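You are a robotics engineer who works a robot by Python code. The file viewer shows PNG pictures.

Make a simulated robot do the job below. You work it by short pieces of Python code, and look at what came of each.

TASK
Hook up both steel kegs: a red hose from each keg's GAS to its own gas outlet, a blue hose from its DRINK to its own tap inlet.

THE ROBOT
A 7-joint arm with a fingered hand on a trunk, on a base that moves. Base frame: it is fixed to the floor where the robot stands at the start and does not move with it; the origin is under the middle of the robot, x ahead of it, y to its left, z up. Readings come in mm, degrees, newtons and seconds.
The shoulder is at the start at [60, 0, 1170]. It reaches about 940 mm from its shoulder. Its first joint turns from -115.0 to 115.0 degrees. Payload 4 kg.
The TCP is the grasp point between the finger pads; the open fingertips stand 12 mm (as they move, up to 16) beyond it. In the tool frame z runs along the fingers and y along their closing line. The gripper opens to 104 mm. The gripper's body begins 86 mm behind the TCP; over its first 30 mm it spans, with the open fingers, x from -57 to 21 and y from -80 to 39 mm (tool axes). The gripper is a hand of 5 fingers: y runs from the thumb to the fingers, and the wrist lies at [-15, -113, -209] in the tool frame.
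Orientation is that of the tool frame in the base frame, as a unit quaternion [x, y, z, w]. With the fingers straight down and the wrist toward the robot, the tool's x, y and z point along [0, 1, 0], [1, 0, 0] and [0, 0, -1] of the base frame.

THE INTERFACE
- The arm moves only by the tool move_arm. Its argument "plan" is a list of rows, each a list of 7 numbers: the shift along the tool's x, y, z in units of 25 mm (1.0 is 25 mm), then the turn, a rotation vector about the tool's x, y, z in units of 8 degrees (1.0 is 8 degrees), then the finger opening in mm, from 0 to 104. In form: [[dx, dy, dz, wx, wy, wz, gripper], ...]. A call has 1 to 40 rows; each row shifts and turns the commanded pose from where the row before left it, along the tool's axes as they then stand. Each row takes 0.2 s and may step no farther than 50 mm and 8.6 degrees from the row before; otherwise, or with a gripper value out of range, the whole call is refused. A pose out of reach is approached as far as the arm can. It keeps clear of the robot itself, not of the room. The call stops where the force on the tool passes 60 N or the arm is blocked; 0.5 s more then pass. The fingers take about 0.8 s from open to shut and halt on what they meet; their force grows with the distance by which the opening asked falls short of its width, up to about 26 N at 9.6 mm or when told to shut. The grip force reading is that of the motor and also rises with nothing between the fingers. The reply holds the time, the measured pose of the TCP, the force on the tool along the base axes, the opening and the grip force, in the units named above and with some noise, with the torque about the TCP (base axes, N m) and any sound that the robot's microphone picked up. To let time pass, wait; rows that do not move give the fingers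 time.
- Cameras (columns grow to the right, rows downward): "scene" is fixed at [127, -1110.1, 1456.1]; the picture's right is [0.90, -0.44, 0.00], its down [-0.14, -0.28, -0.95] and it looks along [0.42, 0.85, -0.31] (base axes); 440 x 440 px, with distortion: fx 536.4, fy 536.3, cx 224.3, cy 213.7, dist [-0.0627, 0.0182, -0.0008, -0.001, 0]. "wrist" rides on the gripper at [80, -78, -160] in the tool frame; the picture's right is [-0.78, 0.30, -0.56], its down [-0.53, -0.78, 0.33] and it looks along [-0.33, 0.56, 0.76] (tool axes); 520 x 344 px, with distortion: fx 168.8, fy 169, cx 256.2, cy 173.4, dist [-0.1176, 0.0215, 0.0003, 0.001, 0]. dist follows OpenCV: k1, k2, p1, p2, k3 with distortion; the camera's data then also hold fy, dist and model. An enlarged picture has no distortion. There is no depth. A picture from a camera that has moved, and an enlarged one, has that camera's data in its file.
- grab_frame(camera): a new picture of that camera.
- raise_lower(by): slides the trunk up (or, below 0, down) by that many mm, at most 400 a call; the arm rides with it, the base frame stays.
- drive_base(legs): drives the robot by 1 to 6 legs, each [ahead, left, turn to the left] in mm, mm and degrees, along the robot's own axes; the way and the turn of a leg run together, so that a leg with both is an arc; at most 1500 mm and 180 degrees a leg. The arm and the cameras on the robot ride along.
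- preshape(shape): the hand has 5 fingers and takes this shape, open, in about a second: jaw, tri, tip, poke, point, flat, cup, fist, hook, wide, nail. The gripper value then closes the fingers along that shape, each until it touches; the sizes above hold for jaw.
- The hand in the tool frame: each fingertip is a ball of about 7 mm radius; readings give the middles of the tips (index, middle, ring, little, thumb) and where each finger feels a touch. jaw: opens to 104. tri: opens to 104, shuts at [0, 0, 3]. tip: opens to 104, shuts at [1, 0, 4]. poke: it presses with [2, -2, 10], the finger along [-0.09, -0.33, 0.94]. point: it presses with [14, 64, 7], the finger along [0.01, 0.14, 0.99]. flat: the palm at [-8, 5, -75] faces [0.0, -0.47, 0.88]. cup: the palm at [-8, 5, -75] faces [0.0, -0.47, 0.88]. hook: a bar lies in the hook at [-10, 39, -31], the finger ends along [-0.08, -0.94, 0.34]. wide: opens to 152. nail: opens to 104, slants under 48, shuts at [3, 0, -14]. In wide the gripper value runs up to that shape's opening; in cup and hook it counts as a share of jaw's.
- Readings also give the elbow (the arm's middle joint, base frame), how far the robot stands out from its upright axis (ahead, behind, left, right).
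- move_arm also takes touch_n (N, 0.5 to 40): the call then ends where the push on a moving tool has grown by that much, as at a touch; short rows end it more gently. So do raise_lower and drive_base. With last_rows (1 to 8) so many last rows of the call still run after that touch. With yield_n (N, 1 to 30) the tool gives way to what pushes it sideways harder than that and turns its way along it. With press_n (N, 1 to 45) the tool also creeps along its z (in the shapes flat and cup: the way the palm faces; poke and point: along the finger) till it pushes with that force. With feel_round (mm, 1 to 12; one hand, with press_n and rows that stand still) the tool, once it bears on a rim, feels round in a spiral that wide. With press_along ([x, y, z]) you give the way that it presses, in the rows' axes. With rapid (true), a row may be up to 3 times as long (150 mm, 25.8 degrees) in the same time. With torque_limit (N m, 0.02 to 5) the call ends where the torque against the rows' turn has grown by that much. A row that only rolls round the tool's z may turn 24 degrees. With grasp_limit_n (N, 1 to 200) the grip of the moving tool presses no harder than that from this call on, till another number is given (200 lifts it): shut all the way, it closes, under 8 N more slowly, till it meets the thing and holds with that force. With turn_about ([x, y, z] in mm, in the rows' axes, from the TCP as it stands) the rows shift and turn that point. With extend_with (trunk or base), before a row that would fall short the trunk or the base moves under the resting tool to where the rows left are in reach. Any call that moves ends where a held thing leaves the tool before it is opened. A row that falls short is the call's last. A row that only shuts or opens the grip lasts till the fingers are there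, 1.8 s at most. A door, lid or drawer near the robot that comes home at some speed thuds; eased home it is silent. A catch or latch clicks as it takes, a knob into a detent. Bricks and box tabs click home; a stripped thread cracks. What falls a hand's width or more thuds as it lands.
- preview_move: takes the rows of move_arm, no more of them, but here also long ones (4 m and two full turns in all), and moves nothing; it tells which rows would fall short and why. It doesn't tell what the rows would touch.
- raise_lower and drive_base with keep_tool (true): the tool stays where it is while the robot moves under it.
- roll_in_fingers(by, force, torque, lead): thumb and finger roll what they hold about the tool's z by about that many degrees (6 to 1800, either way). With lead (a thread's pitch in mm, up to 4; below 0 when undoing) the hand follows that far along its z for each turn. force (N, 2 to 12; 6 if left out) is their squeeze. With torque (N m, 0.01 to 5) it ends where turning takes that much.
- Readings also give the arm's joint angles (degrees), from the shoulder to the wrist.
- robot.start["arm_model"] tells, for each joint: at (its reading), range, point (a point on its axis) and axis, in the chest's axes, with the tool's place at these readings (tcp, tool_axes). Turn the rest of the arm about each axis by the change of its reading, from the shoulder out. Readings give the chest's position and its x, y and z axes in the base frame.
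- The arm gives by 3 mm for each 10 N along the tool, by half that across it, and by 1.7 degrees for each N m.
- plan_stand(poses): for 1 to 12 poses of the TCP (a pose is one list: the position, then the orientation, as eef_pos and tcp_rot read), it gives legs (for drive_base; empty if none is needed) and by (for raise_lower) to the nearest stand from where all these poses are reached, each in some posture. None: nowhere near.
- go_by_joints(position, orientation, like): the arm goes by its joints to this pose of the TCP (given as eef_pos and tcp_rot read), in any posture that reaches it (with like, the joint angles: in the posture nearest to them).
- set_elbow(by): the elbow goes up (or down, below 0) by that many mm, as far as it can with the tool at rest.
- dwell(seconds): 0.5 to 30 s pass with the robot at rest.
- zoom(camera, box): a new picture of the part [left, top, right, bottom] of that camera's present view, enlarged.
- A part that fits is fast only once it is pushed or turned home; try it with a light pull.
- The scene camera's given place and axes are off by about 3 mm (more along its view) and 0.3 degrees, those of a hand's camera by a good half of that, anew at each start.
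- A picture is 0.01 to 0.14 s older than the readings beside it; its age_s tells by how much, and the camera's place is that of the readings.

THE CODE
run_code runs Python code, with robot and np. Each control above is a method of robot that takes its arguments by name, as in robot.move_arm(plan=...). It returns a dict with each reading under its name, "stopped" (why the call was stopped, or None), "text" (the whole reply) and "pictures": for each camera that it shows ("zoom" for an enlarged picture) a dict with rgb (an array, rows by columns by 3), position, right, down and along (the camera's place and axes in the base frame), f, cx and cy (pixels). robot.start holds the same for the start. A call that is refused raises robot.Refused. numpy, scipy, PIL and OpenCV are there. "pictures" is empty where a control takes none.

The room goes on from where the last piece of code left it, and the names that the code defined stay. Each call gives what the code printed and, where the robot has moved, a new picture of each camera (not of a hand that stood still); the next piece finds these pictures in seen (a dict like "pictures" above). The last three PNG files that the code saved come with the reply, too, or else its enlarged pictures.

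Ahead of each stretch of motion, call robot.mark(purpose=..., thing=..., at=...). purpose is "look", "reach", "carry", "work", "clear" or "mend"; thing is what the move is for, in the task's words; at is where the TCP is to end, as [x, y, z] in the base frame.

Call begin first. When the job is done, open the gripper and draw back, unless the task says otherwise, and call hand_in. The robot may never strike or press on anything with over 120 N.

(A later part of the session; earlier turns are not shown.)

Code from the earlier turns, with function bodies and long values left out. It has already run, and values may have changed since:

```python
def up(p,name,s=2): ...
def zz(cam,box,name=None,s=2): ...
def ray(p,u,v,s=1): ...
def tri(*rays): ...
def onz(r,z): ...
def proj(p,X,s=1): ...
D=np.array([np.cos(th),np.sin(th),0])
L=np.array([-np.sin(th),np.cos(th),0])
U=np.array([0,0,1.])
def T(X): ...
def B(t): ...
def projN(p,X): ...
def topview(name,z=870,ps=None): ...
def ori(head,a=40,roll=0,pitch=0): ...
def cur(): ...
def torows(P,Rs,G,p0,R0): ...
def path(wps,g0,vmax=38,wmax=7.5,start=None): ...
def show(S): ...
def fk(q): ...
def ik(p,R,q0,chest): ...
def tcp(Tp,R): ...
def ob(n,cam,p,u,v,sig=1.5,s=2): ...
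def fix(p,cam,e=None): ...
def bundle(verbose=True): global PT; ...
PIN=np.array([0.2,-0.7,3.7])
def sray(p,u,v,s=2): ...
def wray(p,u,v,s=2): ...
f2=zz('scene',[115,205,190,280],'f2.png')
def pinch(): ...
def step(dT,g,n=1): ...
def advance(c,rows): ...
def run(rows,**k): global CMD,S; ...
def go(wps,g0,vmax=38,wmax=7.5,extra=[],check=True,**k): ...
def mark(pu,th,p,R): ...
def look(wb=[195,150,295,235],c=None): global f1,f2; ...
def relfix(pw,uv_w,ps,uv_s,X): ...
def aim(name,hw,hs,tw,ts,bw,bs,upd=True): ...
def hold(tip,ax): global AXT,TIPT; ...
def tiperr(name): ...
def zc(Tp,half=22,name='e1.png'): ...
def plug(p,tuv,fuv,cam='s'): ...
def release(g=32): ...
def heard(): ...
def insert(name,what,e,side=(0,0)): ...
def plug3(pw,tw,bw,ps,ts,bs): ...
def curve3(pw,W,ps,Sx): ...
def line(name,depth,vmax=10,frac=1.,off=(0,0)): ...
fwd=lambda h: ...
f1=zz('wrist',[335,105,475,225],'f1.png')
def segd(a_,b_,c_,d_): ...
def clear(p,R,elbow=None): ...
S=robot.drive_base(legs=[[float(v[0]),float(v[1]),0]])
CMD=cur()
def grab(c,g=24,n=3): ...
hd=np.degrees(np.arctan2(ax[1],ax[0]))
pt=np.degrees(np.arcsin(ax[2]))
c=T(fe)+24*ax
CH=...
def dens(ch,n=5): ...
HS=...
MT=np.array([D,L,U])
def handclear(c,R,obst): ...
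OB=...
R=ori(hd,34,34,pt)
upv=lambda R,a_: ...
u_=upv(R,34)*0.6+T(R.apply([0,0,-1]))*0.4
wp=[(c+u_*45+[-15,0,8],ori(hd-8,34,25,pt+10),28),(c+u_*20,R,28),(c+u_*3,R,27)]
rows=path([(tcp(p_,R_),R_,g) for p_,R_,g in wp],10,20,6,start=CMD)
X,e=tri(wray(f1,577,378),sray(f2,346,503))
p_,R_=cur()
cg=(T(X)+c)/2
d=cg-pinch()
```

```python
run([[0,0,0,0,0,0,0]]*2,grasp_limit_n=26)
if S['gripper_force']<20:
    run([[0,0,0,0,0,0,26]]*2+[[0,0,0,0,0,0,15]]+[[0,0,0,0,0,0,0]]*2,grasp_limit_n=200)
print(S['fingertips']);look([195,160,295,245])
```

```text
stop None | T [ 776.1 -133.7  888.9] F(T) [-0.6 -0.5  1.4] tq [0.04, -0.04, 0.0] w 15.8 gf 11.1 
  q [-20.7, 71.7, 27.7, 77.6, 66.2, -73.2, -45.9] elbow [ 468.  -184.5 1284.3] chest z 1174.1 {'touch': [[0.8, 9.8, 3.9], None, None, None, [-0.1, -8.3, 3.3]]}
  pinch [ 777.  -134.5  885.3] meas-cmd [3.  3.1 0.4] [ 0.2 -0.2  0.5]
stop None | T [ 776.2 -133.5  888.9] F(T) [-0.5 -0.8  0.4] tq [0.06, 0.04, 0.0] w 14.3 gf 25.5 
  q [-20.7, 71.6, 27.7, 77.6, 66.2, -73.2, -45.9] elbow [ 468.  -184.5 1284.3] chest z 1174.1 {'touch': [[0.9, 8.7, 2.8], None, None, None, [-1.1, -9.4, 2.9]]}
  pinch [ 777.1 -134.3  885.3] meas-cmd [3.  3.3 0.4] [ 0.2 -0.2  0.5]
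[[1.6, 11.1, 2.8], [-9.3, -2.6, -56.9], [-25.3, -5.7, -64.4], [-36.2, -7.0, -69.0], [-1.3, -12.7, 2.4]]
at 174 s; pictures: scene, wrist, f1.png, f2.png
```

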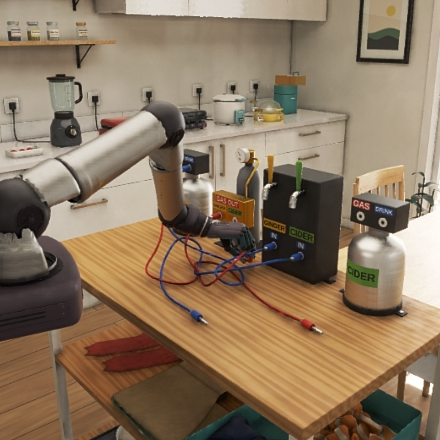

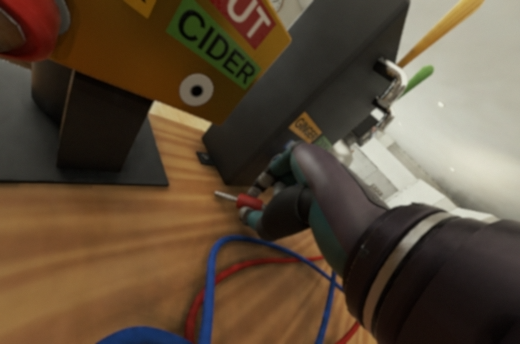

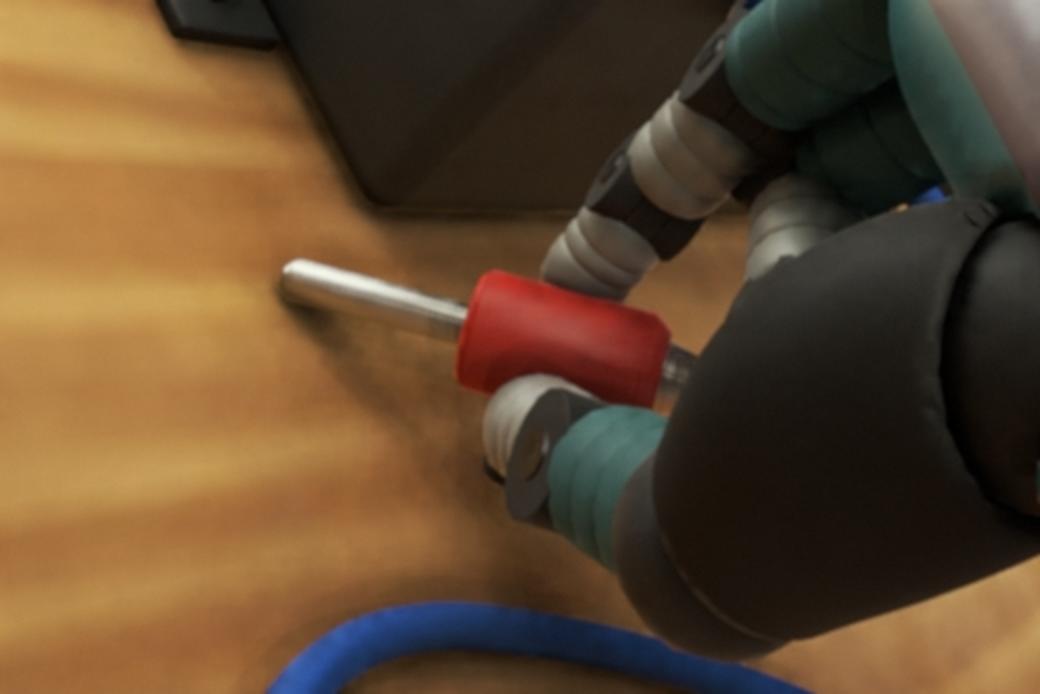

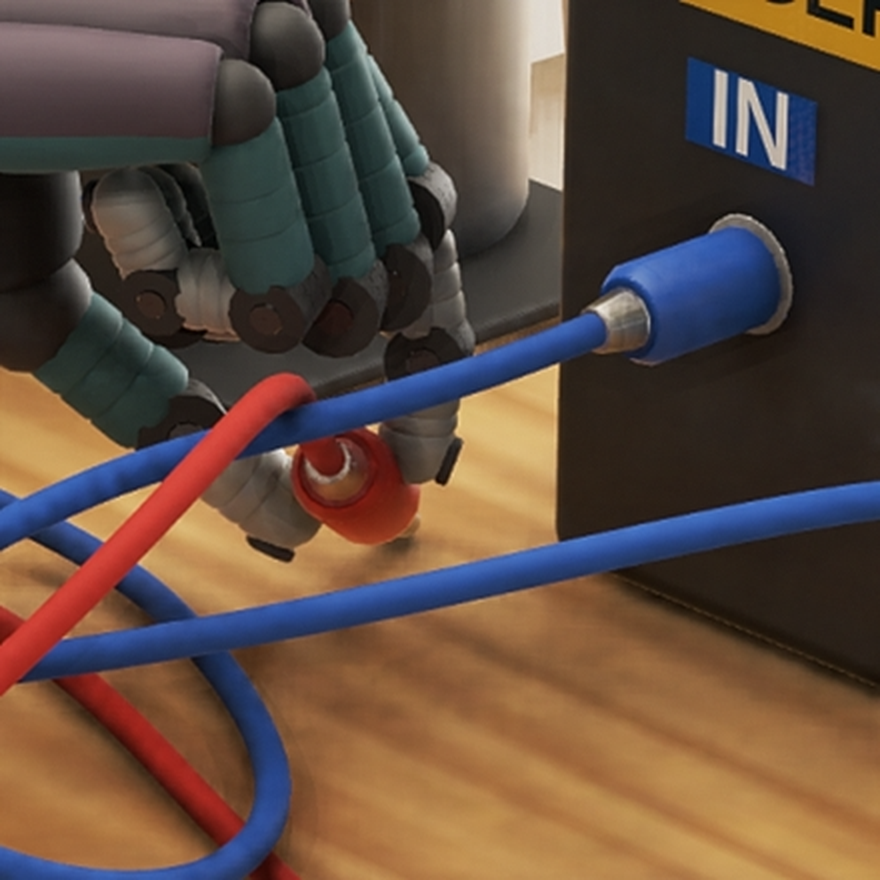

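```python
sock=T(PT['gasC']);Rk=ori(0,34,10,-2);off=T(CMD[0]-cur()[0])
wp=[([766,-130,899],ori(28,34,27,-22),0),([752,-92,935],ori(17,34,17,-9),0),([748,-48,954],ori(5,34,11,-3),0),(sock-[59,0,0]+off*0.7,Rk,0)]
rows=path([(tcp(p_,R_),R_,g) for p_,R_,g in wp],0,13,3.5,start=CMD)
OB2={k:v for k,v in OB.items() if k!='own'};OB2['gauge']=[(845,0,1130,38),(865,0,900,38)]
cl=[]
for k in range(1,len(rows)+1):
    p_,R_=advance(CMD,rows[:k]);cl.append(min(handclear(T(p_+R_.apply(PIN)),R_,OB2).items(),key=lambda x:x[1]))
print(cl,handclear(sock-[13,0,0],Rk,OB2))
mark('carry','red hose plug to the CIDER gas outlet',sock-[59,0,0],Rk)
go(wp,0,vmax=13,wmax=3.5)
g1=zz('scene',[150,190,340,360],'g1.png');look()
```

```text
[('inG', 7), ('inG', 7), ('inG', 8), ('inG', 10), ('inG', 12), ('inG', 16), ('inG', 21), ('inG', 27), ('inG', 32), ('inG', 38), ('inG', 43), ('inG', 50), ('inG', 58), ('gasG', 53), ('gasG', 45), ('gasG', 38), ('gasG', 34), ('gasG', 33)] {'inG': 108, 'spG': 100, 'gasG': 22, 'gauge': 10, 'box': 66, 'gas': 5, 'table': 87}
stop None | T [754.7 -35.  963.9] F(T) [ 0.8  0.3 -1.1] tq [0.0, 0.01, 0.03] w 14.4 gf 11.7 
  q [-27.0, 71.0, 41.9, 65.2, 84.6, -91.2, -12.0] elbow [ 461.2 -150.1 1288.6] chest z 1173.3 {'touch': [[1.0, 7.9, 5.2], None, None, None, [0.5, -9.2, 3.9]]}
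  pinch [756.9 -34.8 960.8] meas-cmd [-0.8  2.1  1.5] [ 0.1 -0.1  0.3]
at 179 s; pictures: scene, wrist, g1.png, f1.png, f2.png
```

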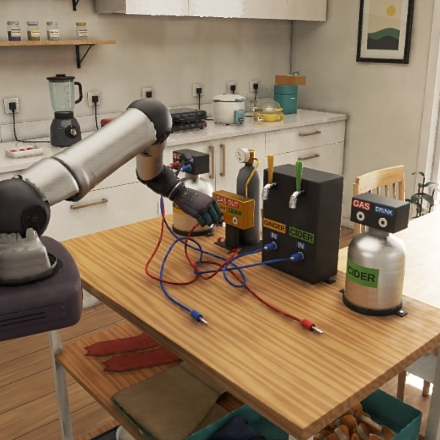

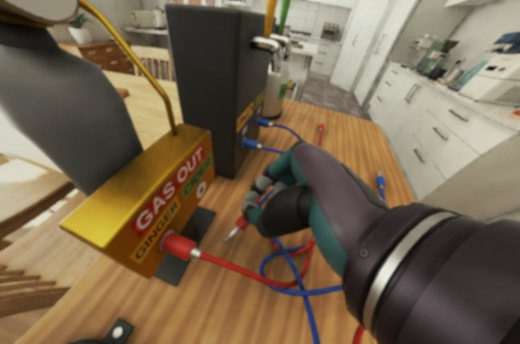

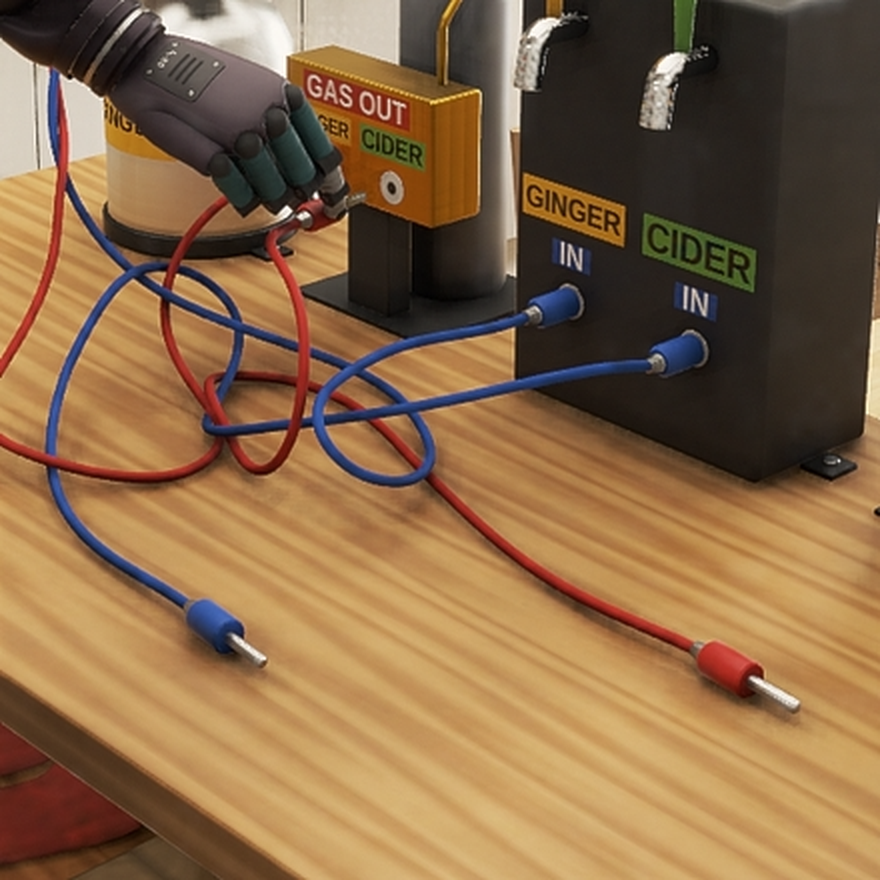

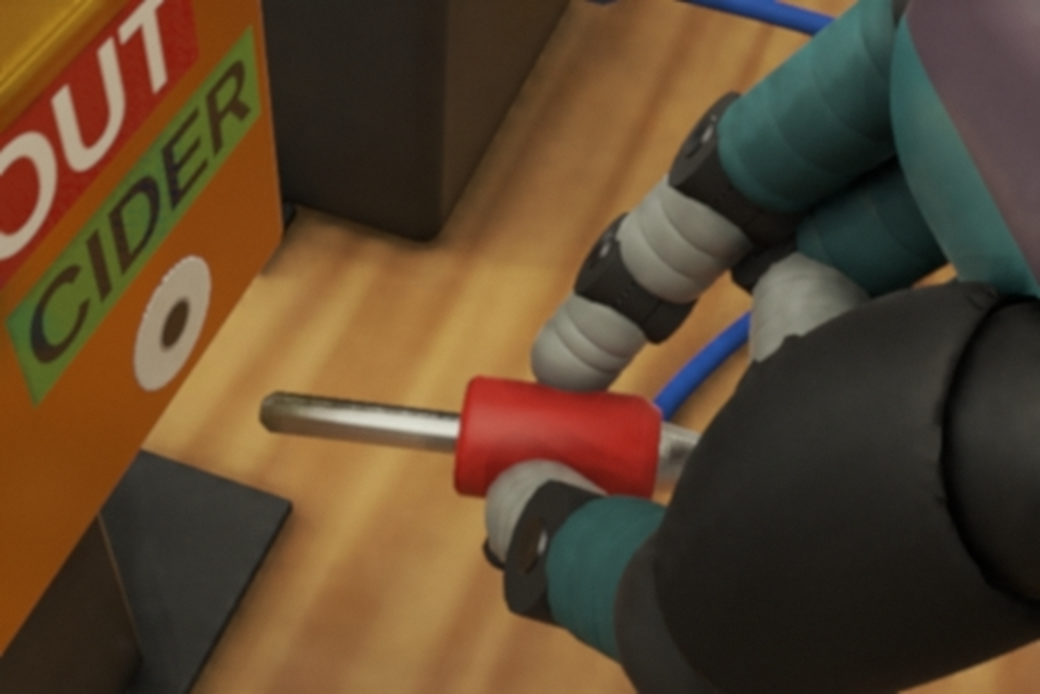

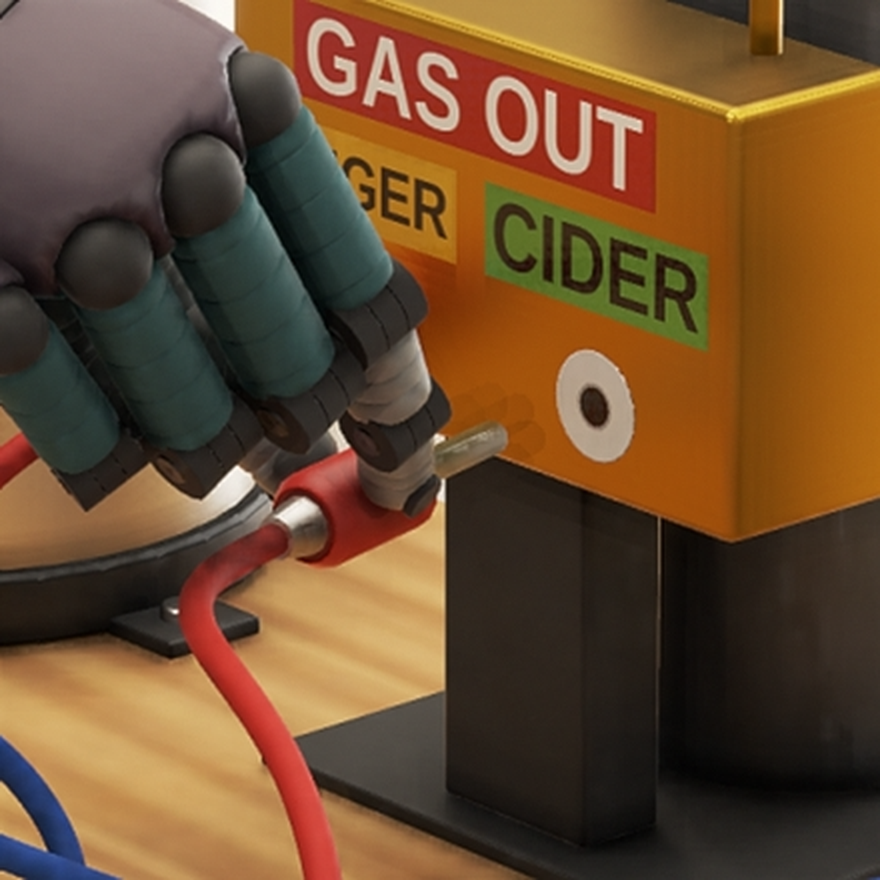

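```python
e1=zz('scene',[195,238,265,308],'e1.png');f3=zz('wrist',[200,185,320,305],'f3.png');topview('top.png')
```

```text
at 180 s; pictures: e1.png, f3.png, top.png
```

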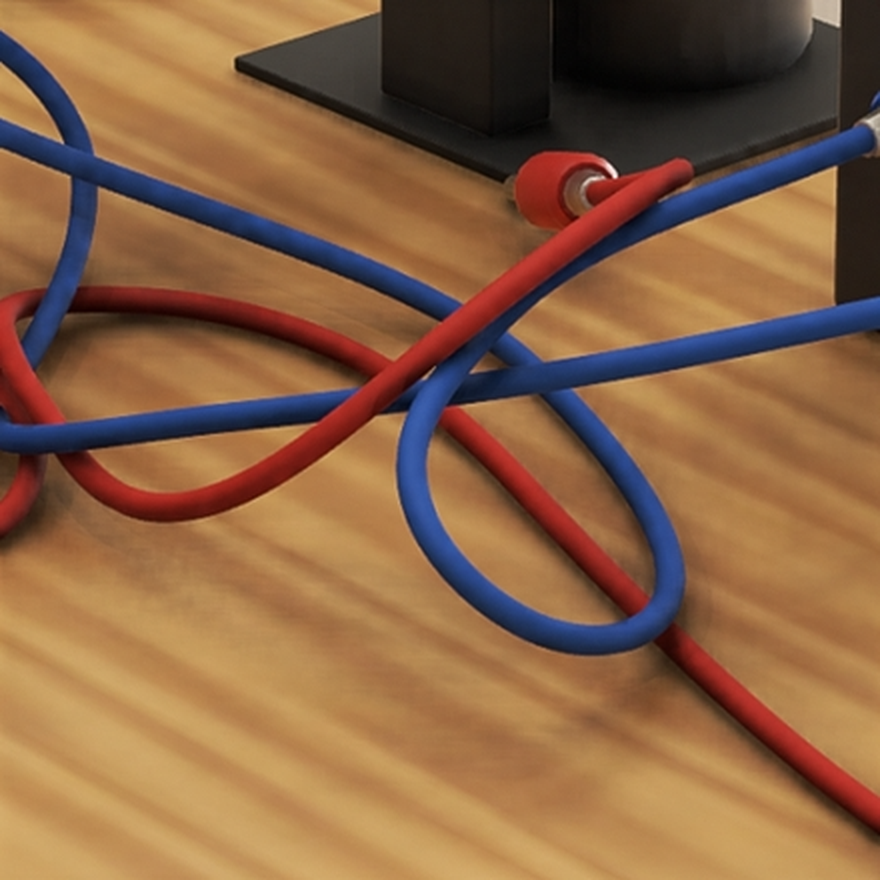

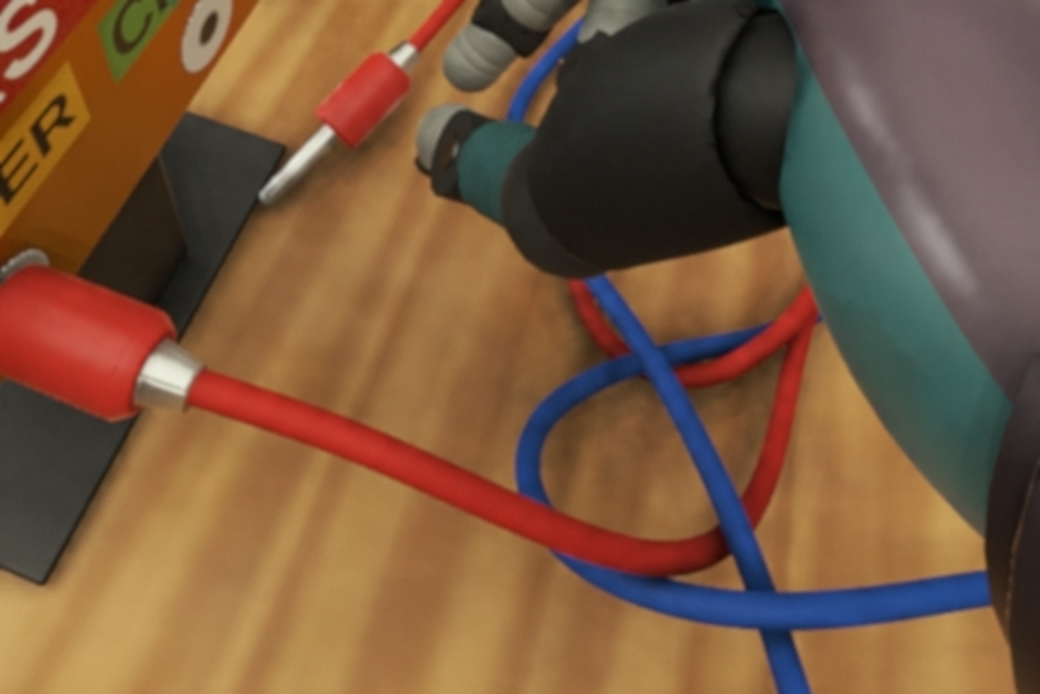

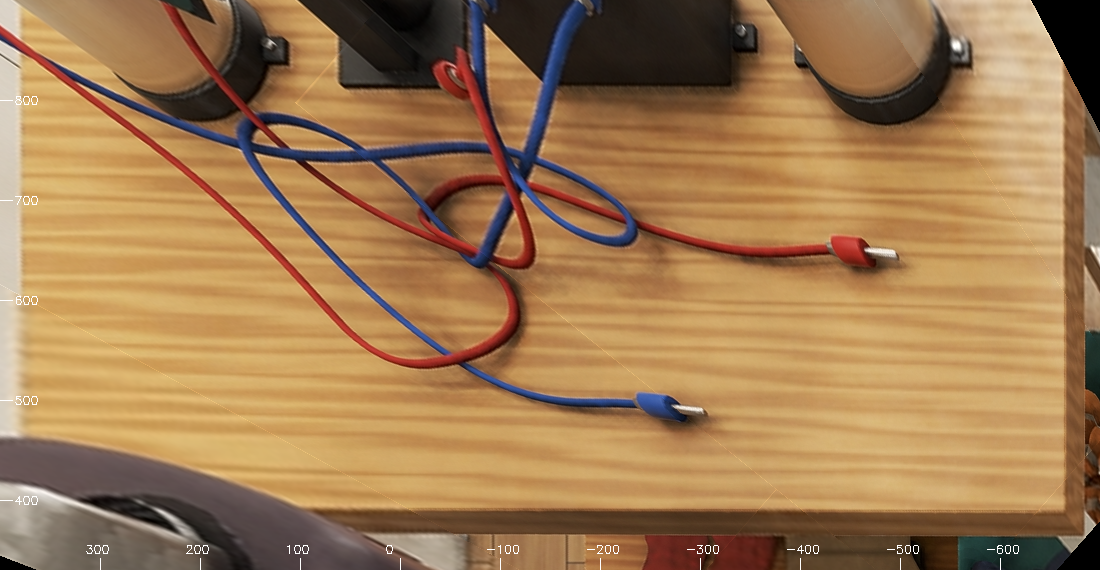

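```python
t,e=tri(wray(f3,268,197),sray(e1,517,190));fe,e2_=tri(wray(f3,412,47),sray(e1,592,194));print(T(t),e,T(fe),e2_)
ax=T(t-fe);print(np.linalg.norm(ax));ax/=np.linalg.norm(ax);hd=np.degrees(np.arctan2(ax[1],ax[0]));pt=np.degrees(np.arcsin(ax[2]));c=T(fe)+24*ax;print(hd,pt,c)
f4=zz('wrist',[225,120,315,200],'f4.png')
CH[1]=[(-11,21,4,7),(-11,34,-14,9),(-11,50,-38,9.5),(-10,50,-78,11)]
CH[0]=[(6,21,4,7),(7,33,-12,9),(8,47,-36,9.5),(10,49,-80,11)]
HS=np.concatenate([dens(c_) for c_ in CH]+[dens([(10,49,-80,11),(8,-40,-130,18),(-15,-71,-153,40),(-15,-113,-209,43)]),dens([(-45,43,-82,11),(-40,-40,-130,18)]),dens([(25,-85,-170,8),(85,-86,-171,24)])])
OB['own']=[(*T(fe),4),(*(T(fe)-45*ax+[0,0,3]),3),(740,-188,935,3)];OB['gauge']=[(845,0,1130,30),(865,0,1080,35),(865,0,880,35)];OB['post']=[(840,-2,865,22),(840,-2,935,22)]
for a_ in (25,32,38):
    for ro in (0,12,24): print(a_,ro,handclear(c,ori(hd,a_,ro,pt),OB))
```

```text
[816.3 -44.4 863.7] [0.1, 0.1] [789.4 -98.5 886.9] [0.7, 0.7]
64.70802077063757
63.59323036783348 -21.036516832184596 [799.4 -78.4 878.3]
25 0 {'inG': 29, 'own': 14, 'spG': 76, 'gasG': 73, 'gauge': 49, 'post': 54, 'box': -8, 'gas': 4, 'table': 9}
25 12 {'inG': 36, 'own': 14, 'spG': 86, 'gasG': 66, 'gauge': 47, 'post': 52, 'box': 6, 'gas': 2, 'table': 6}
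25 24 {'inG': 42, 'own': 14, 'spG': 91, 'gasG': 54, 'gauge': 44, 'post': 48, 'box': 14, 'gas': -2, 'table': 2}
32 0 {'inG': 21, 'own': 8, 'spG': 74, 'gasG': 87, 'gauge': 52, 'post': 54, 'box': -4, 'gas': 17, 'table': 8}
32 12 {'inG': 29, 'own': 8, 'spG': 84, 'gasG': 77, 'gauge': 50, 'post': 52, 'box': 3, 'gas': 13, 'table': 6}
32 24 {'inG': 35, 'own': 8, 'spG': 90, 'gasG': 66, 'gauge': 48, 'post': 50, 'box': 9, 'gas': 8, 'table': 2}
38 0 {'inG': 13, 'own': 2, 'spG': 68, 'gasG': 95, 'gauge': 52, 'post': 54, 'box': -11, 'gas': 27, 'table': 7}
38 12 {'inG': 21, 'own': 2, 'spG': 85, 'gasG': 87, 'gauge': 50, 'post': 52, 'box': 0, 'gas': 20, 'table': 6}
38 24 {'inG': 29, 'own': 2, 'spG': 91, 'gasG': 78, 'gauge': 49, 'post': 51, 'box': 6, 'gas': 12, 'table': 2}
at 180 s; pictures: f4.png
```

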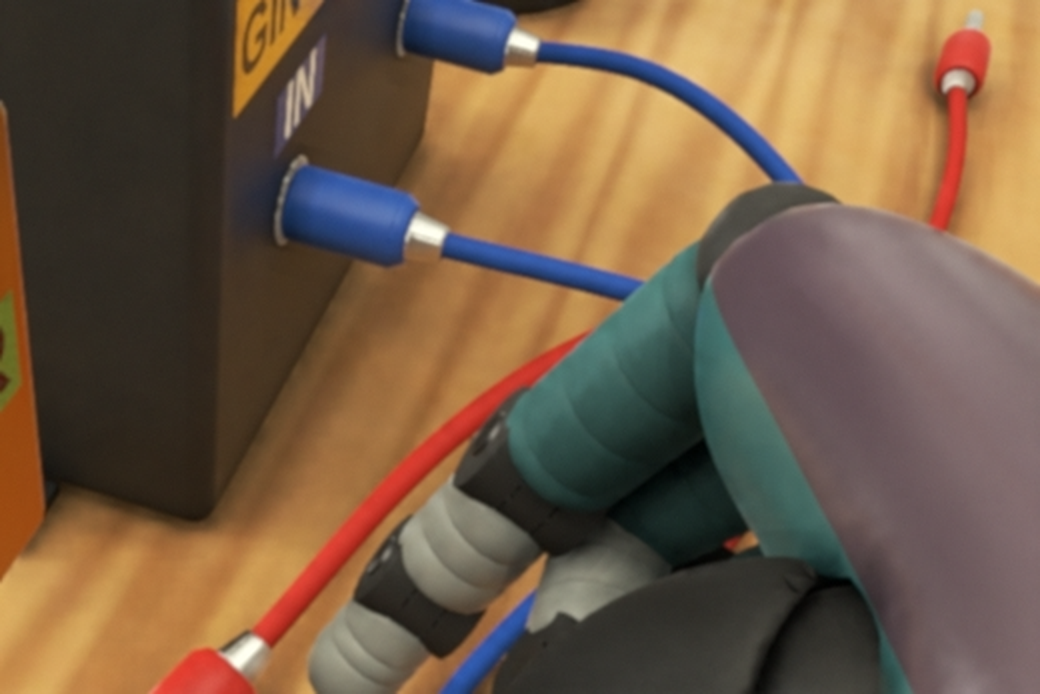

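```python
def ond(r,d=819.3):
    o,v=r;return T(o+v*(d-o@D)/(v@D))
print('gas corners',ond(sray(f2,735,540)),ond(sray(f2,735,118)),ond(sray(f2,238,25)),'tap edge',ond(sray(e1,837,200)),ond(wray(f4,205,517)))
mark('mend','fallen red hose plug',c,ori(57,32,18,pt))
go([([735,-85,965],ori(35,32,14,-8),20)],10,vmax=24,wmax=7)
S=robot.preshape(shape='tri');print(S['fingertips'])
look()
```

```text
gas corners [819.3 -71.9 943.4] [ 819.3  -70.7 1022.2] [ 819.3   65.3 1009.7] tap edge [ 819.3 -144.3  891.1] [ 819.3 -142.7  866.8]
stop None | T [735.2 -84.  969.6] F(T) [ 0.4 -0.4 -0.4] tq [-0.01, 0.02, -0.02] w 20.2 gf 0.1 
  q [-11.5, 56.8, 39.9, 95.7, 67.3, -66.4, -23.6] elbow [ 428.1 -238.8 1366.2] chest z 1173.9 {}
  pinch [736.6 -83.  966.2] meas-cmd [1.6 2.  1.2] [-0.1 -0.1  0.2]
[[6.5, 55.5, 3.8], [-9.0, 53.0, 4.2], [-24.8, -6.8, -55.2], [-35.3, -8.8, -61.2], [-0.7, -57.5, 2.4]]
at 183 s; pictures: scene, wrist, f1.png, f2.png
```

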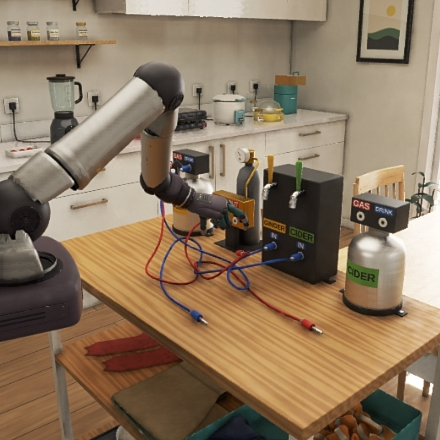

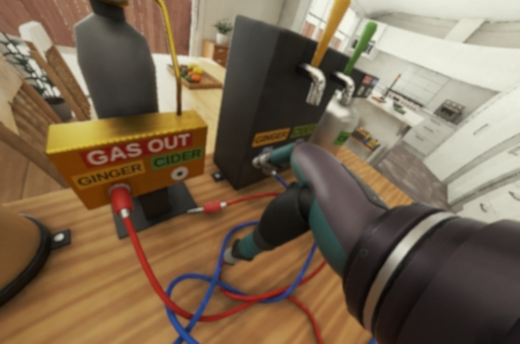

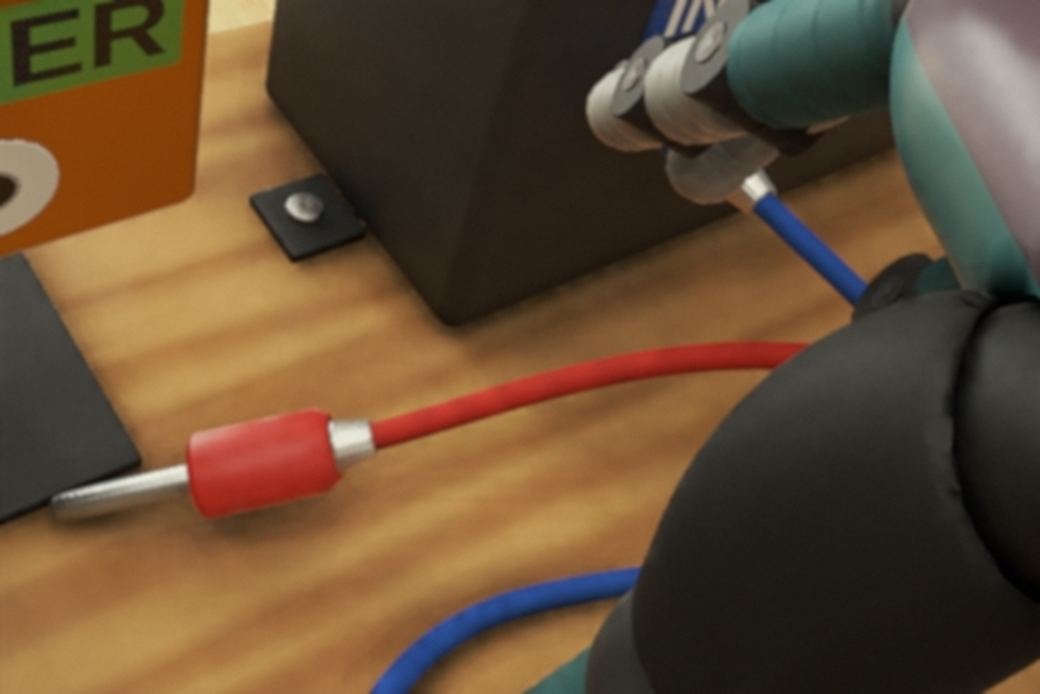

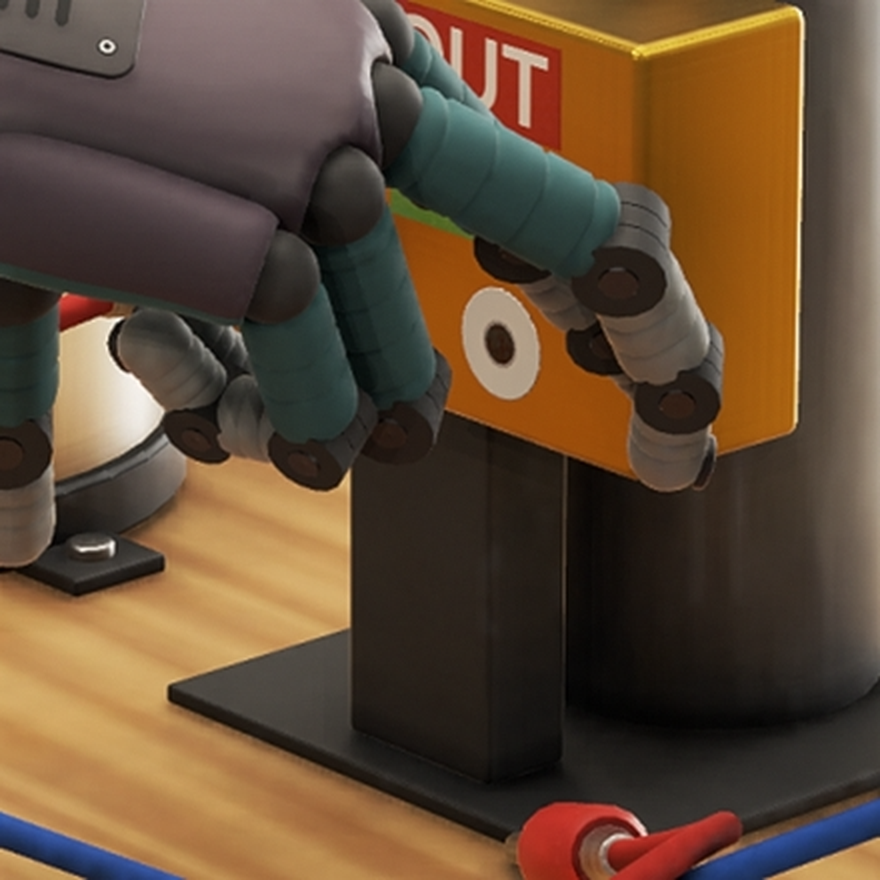

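```python
PIN=np.array([-1,-0.7,3.6])
CH[1]=[(-9,21,4,7),(-9.5,36,-12,9),(-10,53,-36,9.5),(-10,50,-78,11)]
HS=np.concatenate([dens(c_) for c_ in CH]+[dens([(10,49,-80,11),(8,-40,-130,18),(-15,-71,-153,40),(-15,-113,-209,43)]),dens([(-45,43,-82,11),(-40,-40,-130,18)]),dens([(25,-85,-170,8),(85,-86,-171,24)])])
def handclear(c,R,obst):
    P=(tcp(c,R)+R.apply(HS[:,:3]))@MT.T;r=HS[:,3];o={}
    for k,ch in obst.items():
        Q=dens(ch,12);o[k]=int(round((np.linalg.norm(P[:,None]-Q[None,:,:3],axis=2)-r[:,None]-Q[None,:,3]).min()))
    for k,(lo,hi) in {'box':([819,-328,860],[930,-143,1140]),'gas':([819,-71,943],[865,66,1022]),'head':([819,-530,1055],[880,-432,1115])}.items(): o[k]=int(round((np.linalg.norm(P-np.clip(P,lo,hi),axis=1)-r).min()))
    o['table']=int(round((P[:,2]-r).min()-860.5));return o
print(T(tri(wray(f1,68,505),sray(e1,517,190))[0]),T(tri(wray(f1,374,435),sray(e1,592,194))[0]))
cg=c-2.5*ax
for h_ in (54,58,63):
  for a_ in (28,33):
    for ro in (12,20,28): print(h_,a_,ro,{k:v for k,v in handclear(cg,ori(h_,a_,ro,pt),OB).items() if v<20})
```

```text
[816.6 -44.  863.5] [789.9 -97.6 886.4]
54 28 12 {'own': 11, 'box': 8, 'gas': 7, 'table': 7}
54 28 20 {'own': 12, 'box': 14, 'gas': 6, 'table': 5}
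54 28 28 {'own': 13, 'box': 19, 'gas': 2, 'table': 2}
54 33 12 {'own': 7, 'box': 6, 'gas': 15, 'table': 7}
54 33 20 {'own': 9, 'box': 11, 'gas': 13, 'table': 5}
54 33 28 {'own': 10, 'box': 16, 'gas': 8, 'table': 2}
58 28 12 {'own': 11, 'box': 7, 'gas': 7, 'table': 7}
58 28 20 {'own': 12, 'box': 11, 'gas': 5, 'table': 5}
58 28 28 {'own': 13, 'box': 16, 'gas': 1, 'table': 2}
58 33 12 {'own': 7, 'box': 4, 'gas': 15, 'table': 7}
58 33 20 {'own': 8, 'box': 10, 'gas': 12, 'table': 5}
58 33 28 {'own': 9, 'box': 14, 'gas': 6, 'table': 2}
63 28 12 {'own': 12, 'box': 3, 'gas': 6, 'table': 7}
63 28 20 {'own': 12, 'box': 8, 'gas': 3, 'table': 5}
63 28 28 {'own': 12, 'box': 13, 'gas': -1, 'table': 2}
63 33 12 {'own': 7, 'box': 2, 'gas': 14, 'table': 7}
63 33 20 {'own': 7, 'box': 6, 'gas': 10, 'table': 5}
63 33 28 {'own': 7, 'box': 10, 'gas': 4, 'table': 2}
at 183 s; pictures: none, as the robot has not moved
```

```python
R=ori(57,33,21,pt);u_=upv(R,33)*0.5+T(R.apply([0,0,-1]))*0.5;print(u_)
def chk(wp,g0,obst,vmax=20,wmax=6):
    rows=path([(tcp(p_,R_),R_,g) for p_,R_,g in wp],g0,vmax,wmax,start=CMD);cl=[]
    for k in range(1,len(rows)+1):
        p_,R_=advance(CMD,rows[:k]);cl.append(min(handclear(T(p_+R_.apply(PIN)),R_,obst).items(),key=lambda x:x[1]))
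    print(cl);return min(x[1] for x in cl)
off=T(CMD[0]-cur()[0])
wp=[(cg+off+[-35,0,58],ori(46,33,18,-15),30),(cg+off+u_*27,R,27)]
chk(wp,100,OB)
go(wp,100,vmax=12,wmax=4)
print(S['fingertips']);off=T(CMD[0]-cur()[0])
wp=[(cg+off+u_*2,R,26)]
if chk(wp,27,OB,8)>=4: go(wp,27,vmax=8,touch_n=4)
look([195,160,295,245])
```

```text
[-0.2  0.2  0.9]
[('spG', 56), ('own', 50), ('box', 39), ('gas', 27), ('gas', 14), ('gas', 8), ('gas', 5)]
stop None | T [790.2 -73.5 908.4] F(T) [0.4 0.1 0.5] tq [0.0, -0.02, -0.01] w 27.5 gf 0.0 
  q [-12.5, 65.5, 32.9, 86.2, 51.4, -50.8, -40.9] elbow [ 459.6 -232.2 1320.8] chest z 1174.5 {}
  pinch [790.6 -74.1 904.7] meas-cmd [0.6 2.2 2.3] [0.  0.1 0.3]
[[9.5, 21.3, 4.5], [-8.4, 20.9, 3.9], [-24.8, -6.8, -55.2], [-36.8, -8.0, -62.7], [-0.8, -22.3, 2.3]]
[('gas', 6), ('gas', 8), ('gas', 10), ('table', 9), ('table', 6), ('table', 4)]
stop None | T [797.7 -79.8 883.8] F(T) [ 0.3 -1.3 -0.3] tq [0.0, 0.0, -0.01] w 26.8 gf 0.0 
  q [-12.7, 68.8, 31.6, 83.6, 48.9, -49.8, -39.5] elbow [ 466.7 -235.1 1301. ] chest z 1174.5 {}
  pinch [798.1 -80.3 880.1] meas-cmd [0.8 1.9 1.3] [0.  0.1 0.5]
at 189 s; pictures: scene, wrist, f1.png, f2.png
```

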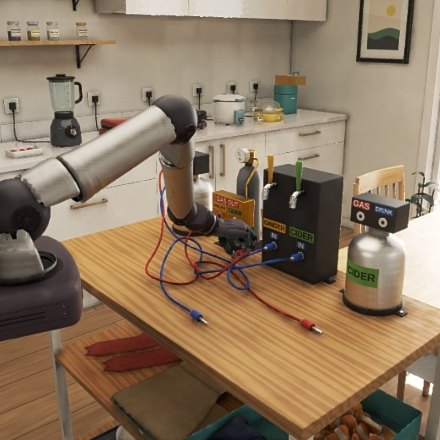

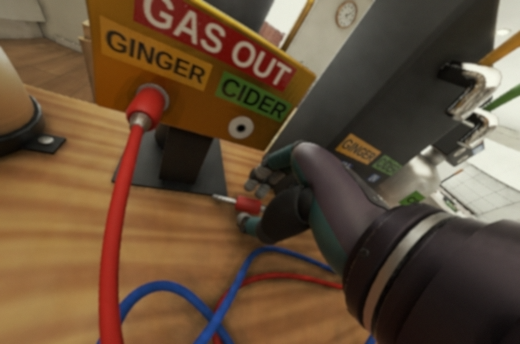

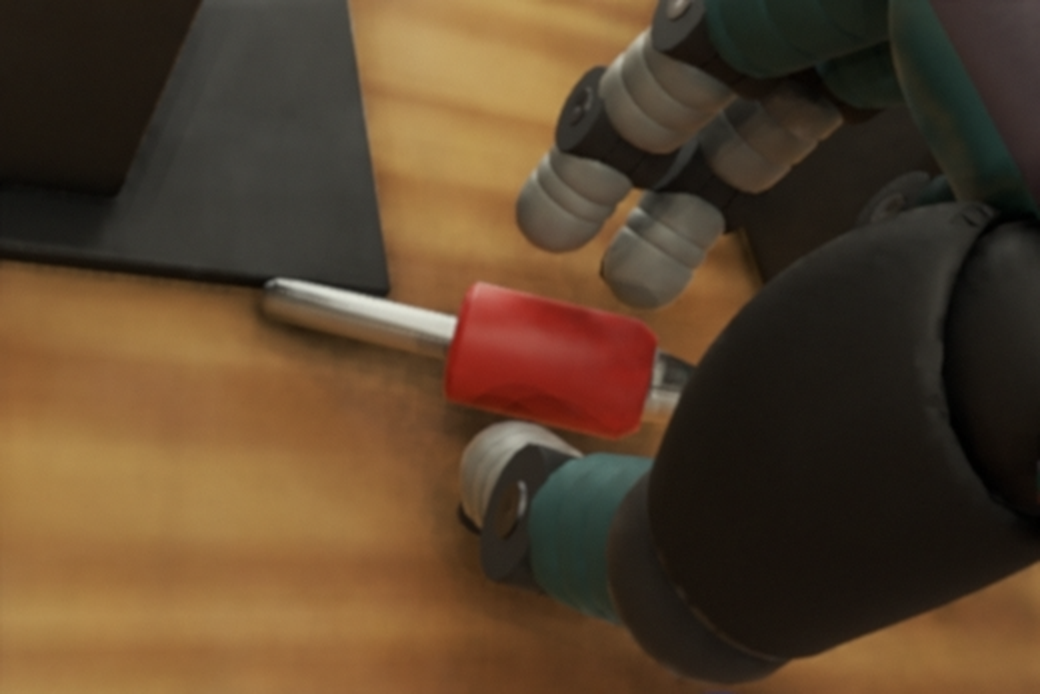

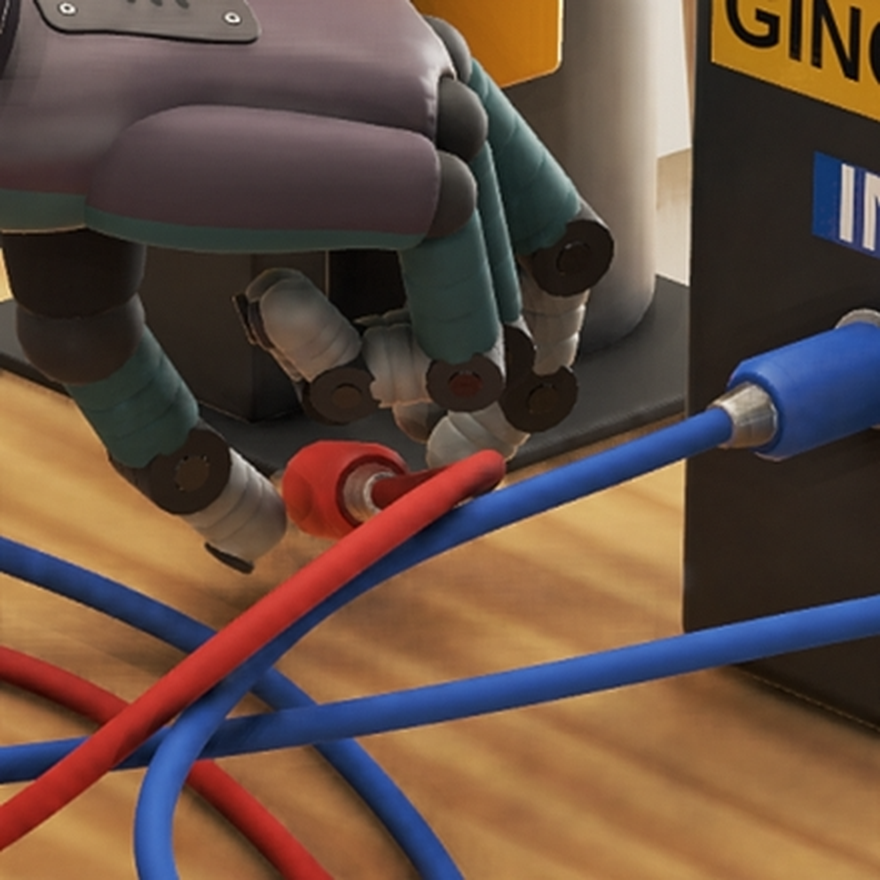

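```python
run(step(-2.4*upv(R,33),26)+[[0,0,0,0,0,0,26],[0,0,0,0,0,0,20],[0,0,0,0,0,0,15]]+[[0,0,0,0,0,0,0]]*2)
print(S['fingertips']);look([195,160,295,245])
```

```text
stop None | T [797.6 -80.8 882.5] F(T) [-1.4  0.1 -0.2] tq [0.0, 0.07, 0.04] w 17.2 gf 25.8 
  q [-12.6, 69.0, 31.5, 83.4, 48.6, -49.7, -39.3] elbow [ 465.6 -234.3 1301.4] chest z 1174.5 {'touch': [[7.3, 9.3, 3.7], [-7.9, 12.0, 1.2], None, None, [1.4, -7.5, 2.4]]}
  pinch [798.  -81.3 878.8] meas-cmd [0.4 2.1 2.1] [0.1 0.1 0.5]
[[7.1, 14.3, 3.4], [-8.3, 16.3, 2.7], [-25.4, -7.3, -63.1], [-35.9, -7.2, -68.6], [-0.4, -10.9, 1.1]]
at 192 s; pictures: scene, wrist, f1.png, f2.png
```

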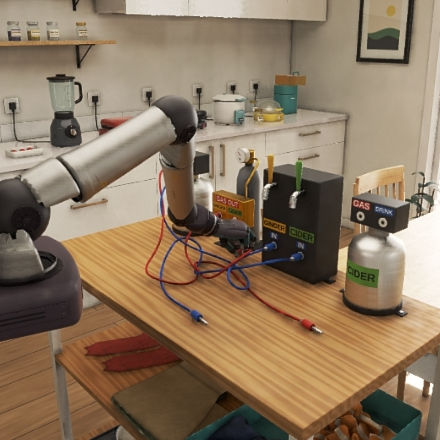

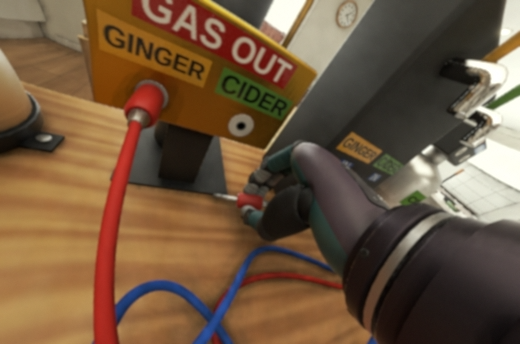

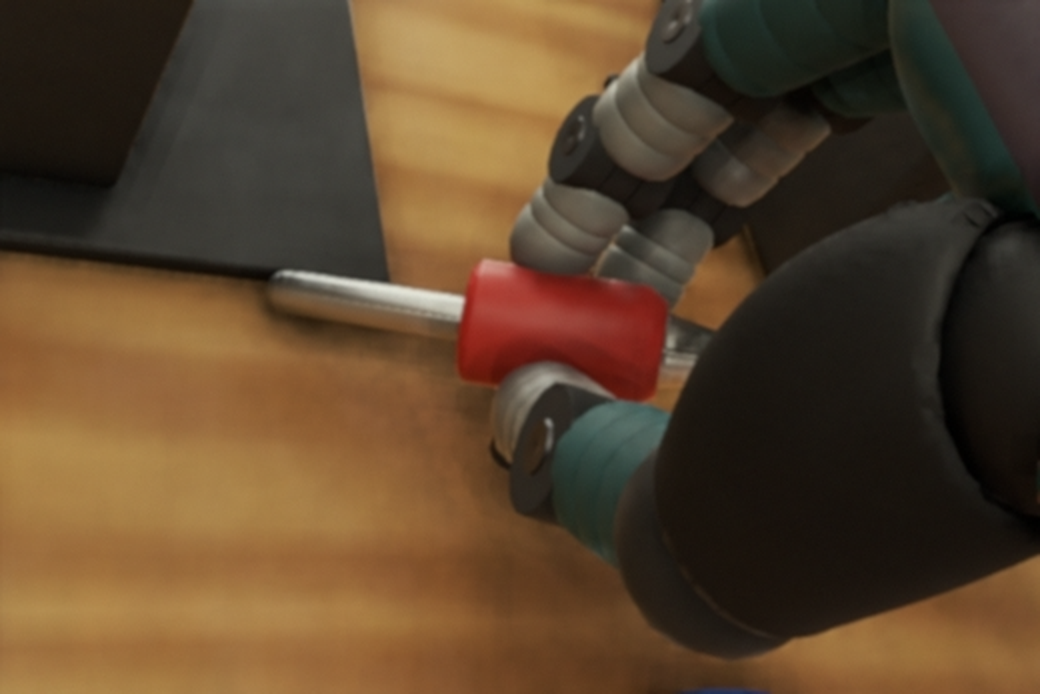

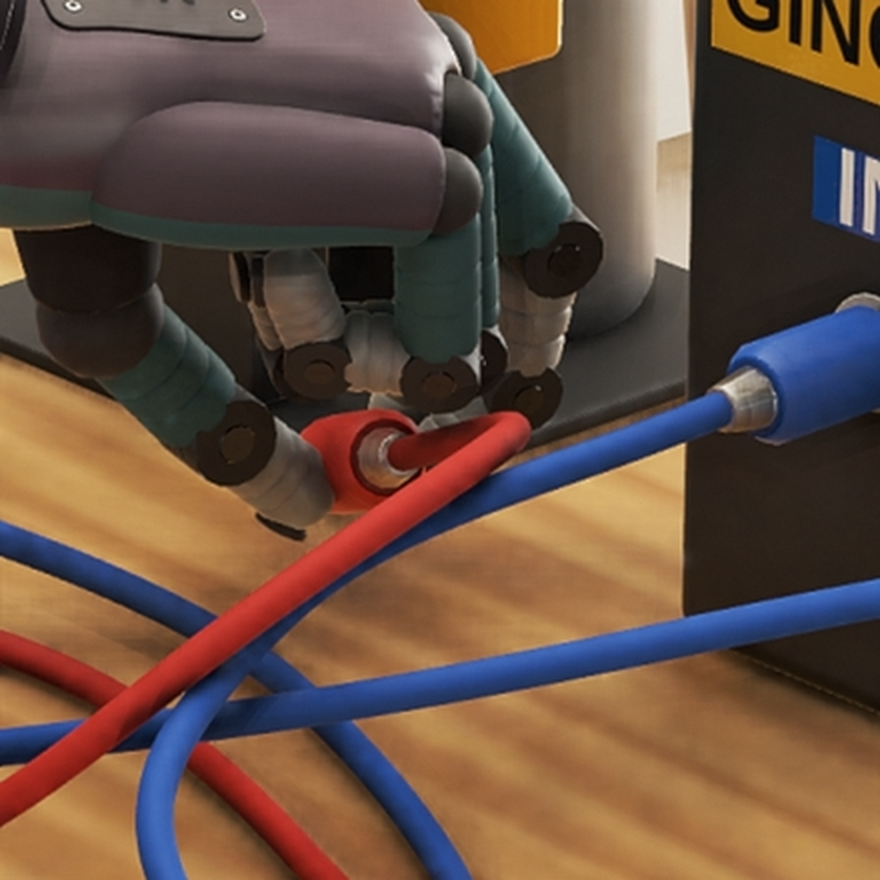

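```python
sock=T(PT['gasC']);Rk=ori(-4,33,14,-1);off=T(CMD[0]-cur()[0]);p0=pinch()
wp=[(p0+off+[-22,2,14],ori(52,33,20,-17),0),([730,-58,935],ori(26,33,17,-6),0),([715,-36,956],ori(4,33,14,-1),0),(sock-[60,0,0]+off,Rk,0)]
OB2={k:v for k,v in OB.items() if k!='own'}
print(handclear(sock-[14,0,0],Rk,OB2))
if chk(wp,0,OB2,15,4.5)>=3:
    mark('carry','red hose plug to the CIDER gas outlet',sock-[60,0,0],Rk)
    go(wp,0,vmax=15,wmax=4.5)
print(S['fingertips'])
g1=zz('scene',[150,190,340,360],'g1.png');look()
```

```text
{'inG': 111, 'spG': 108, 'gasG': 19, 'gauge': 17, 'post': 11, 'box': 69, 'gas': 2, 'head': 352, 'table': 87}
[('table', 5), ('table', 11), ('table', 18), ('table', 26), ('table', 33), ('table', 40), ('table', 47), ('gasG', 50), ('gasG', 47), ('gasG', 45), ('gasG', 42), ('gasG', 40), ('gasG', 37), ('gasG', 35), ('gasG', 32), ('gasG', 31), ('gasG', 30), ('gasG', 29), ('gasG', 29)]
stop None | T [758.1 -35.7 960.1] F(T) [ 0.6 -0.5 -0.4] tq [0.0, 0.02, 0.01] w 15.4 gf 25.7 
  q [-29.5, 75.4, 43.1, 57.8, 82.8, -97.9, -14.3] elbow [ 465.6 -136.  1263. ] chest z 1175.1 {'touch': [[8.4, 9.4, 4.1], [-7.0, 10.8, 1.9], None, None, [1.1, -7.0, 2.3]]}
  pinch [759.1 -36.  956.5] meas-cmd [ 0.7  0.8 -1.1] [0.  0.1 0.3]
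[[9.4, 13.8, 3.6], [-8.0, 15.2, 3.1], [-25.3, -3.8, -65.6], [-37.1, -5.9, -71.2], [1.5, -11.6, 0.5]]
at 197 s; pictures: scene, wrist, g1.png, f1.png, f2.png
```

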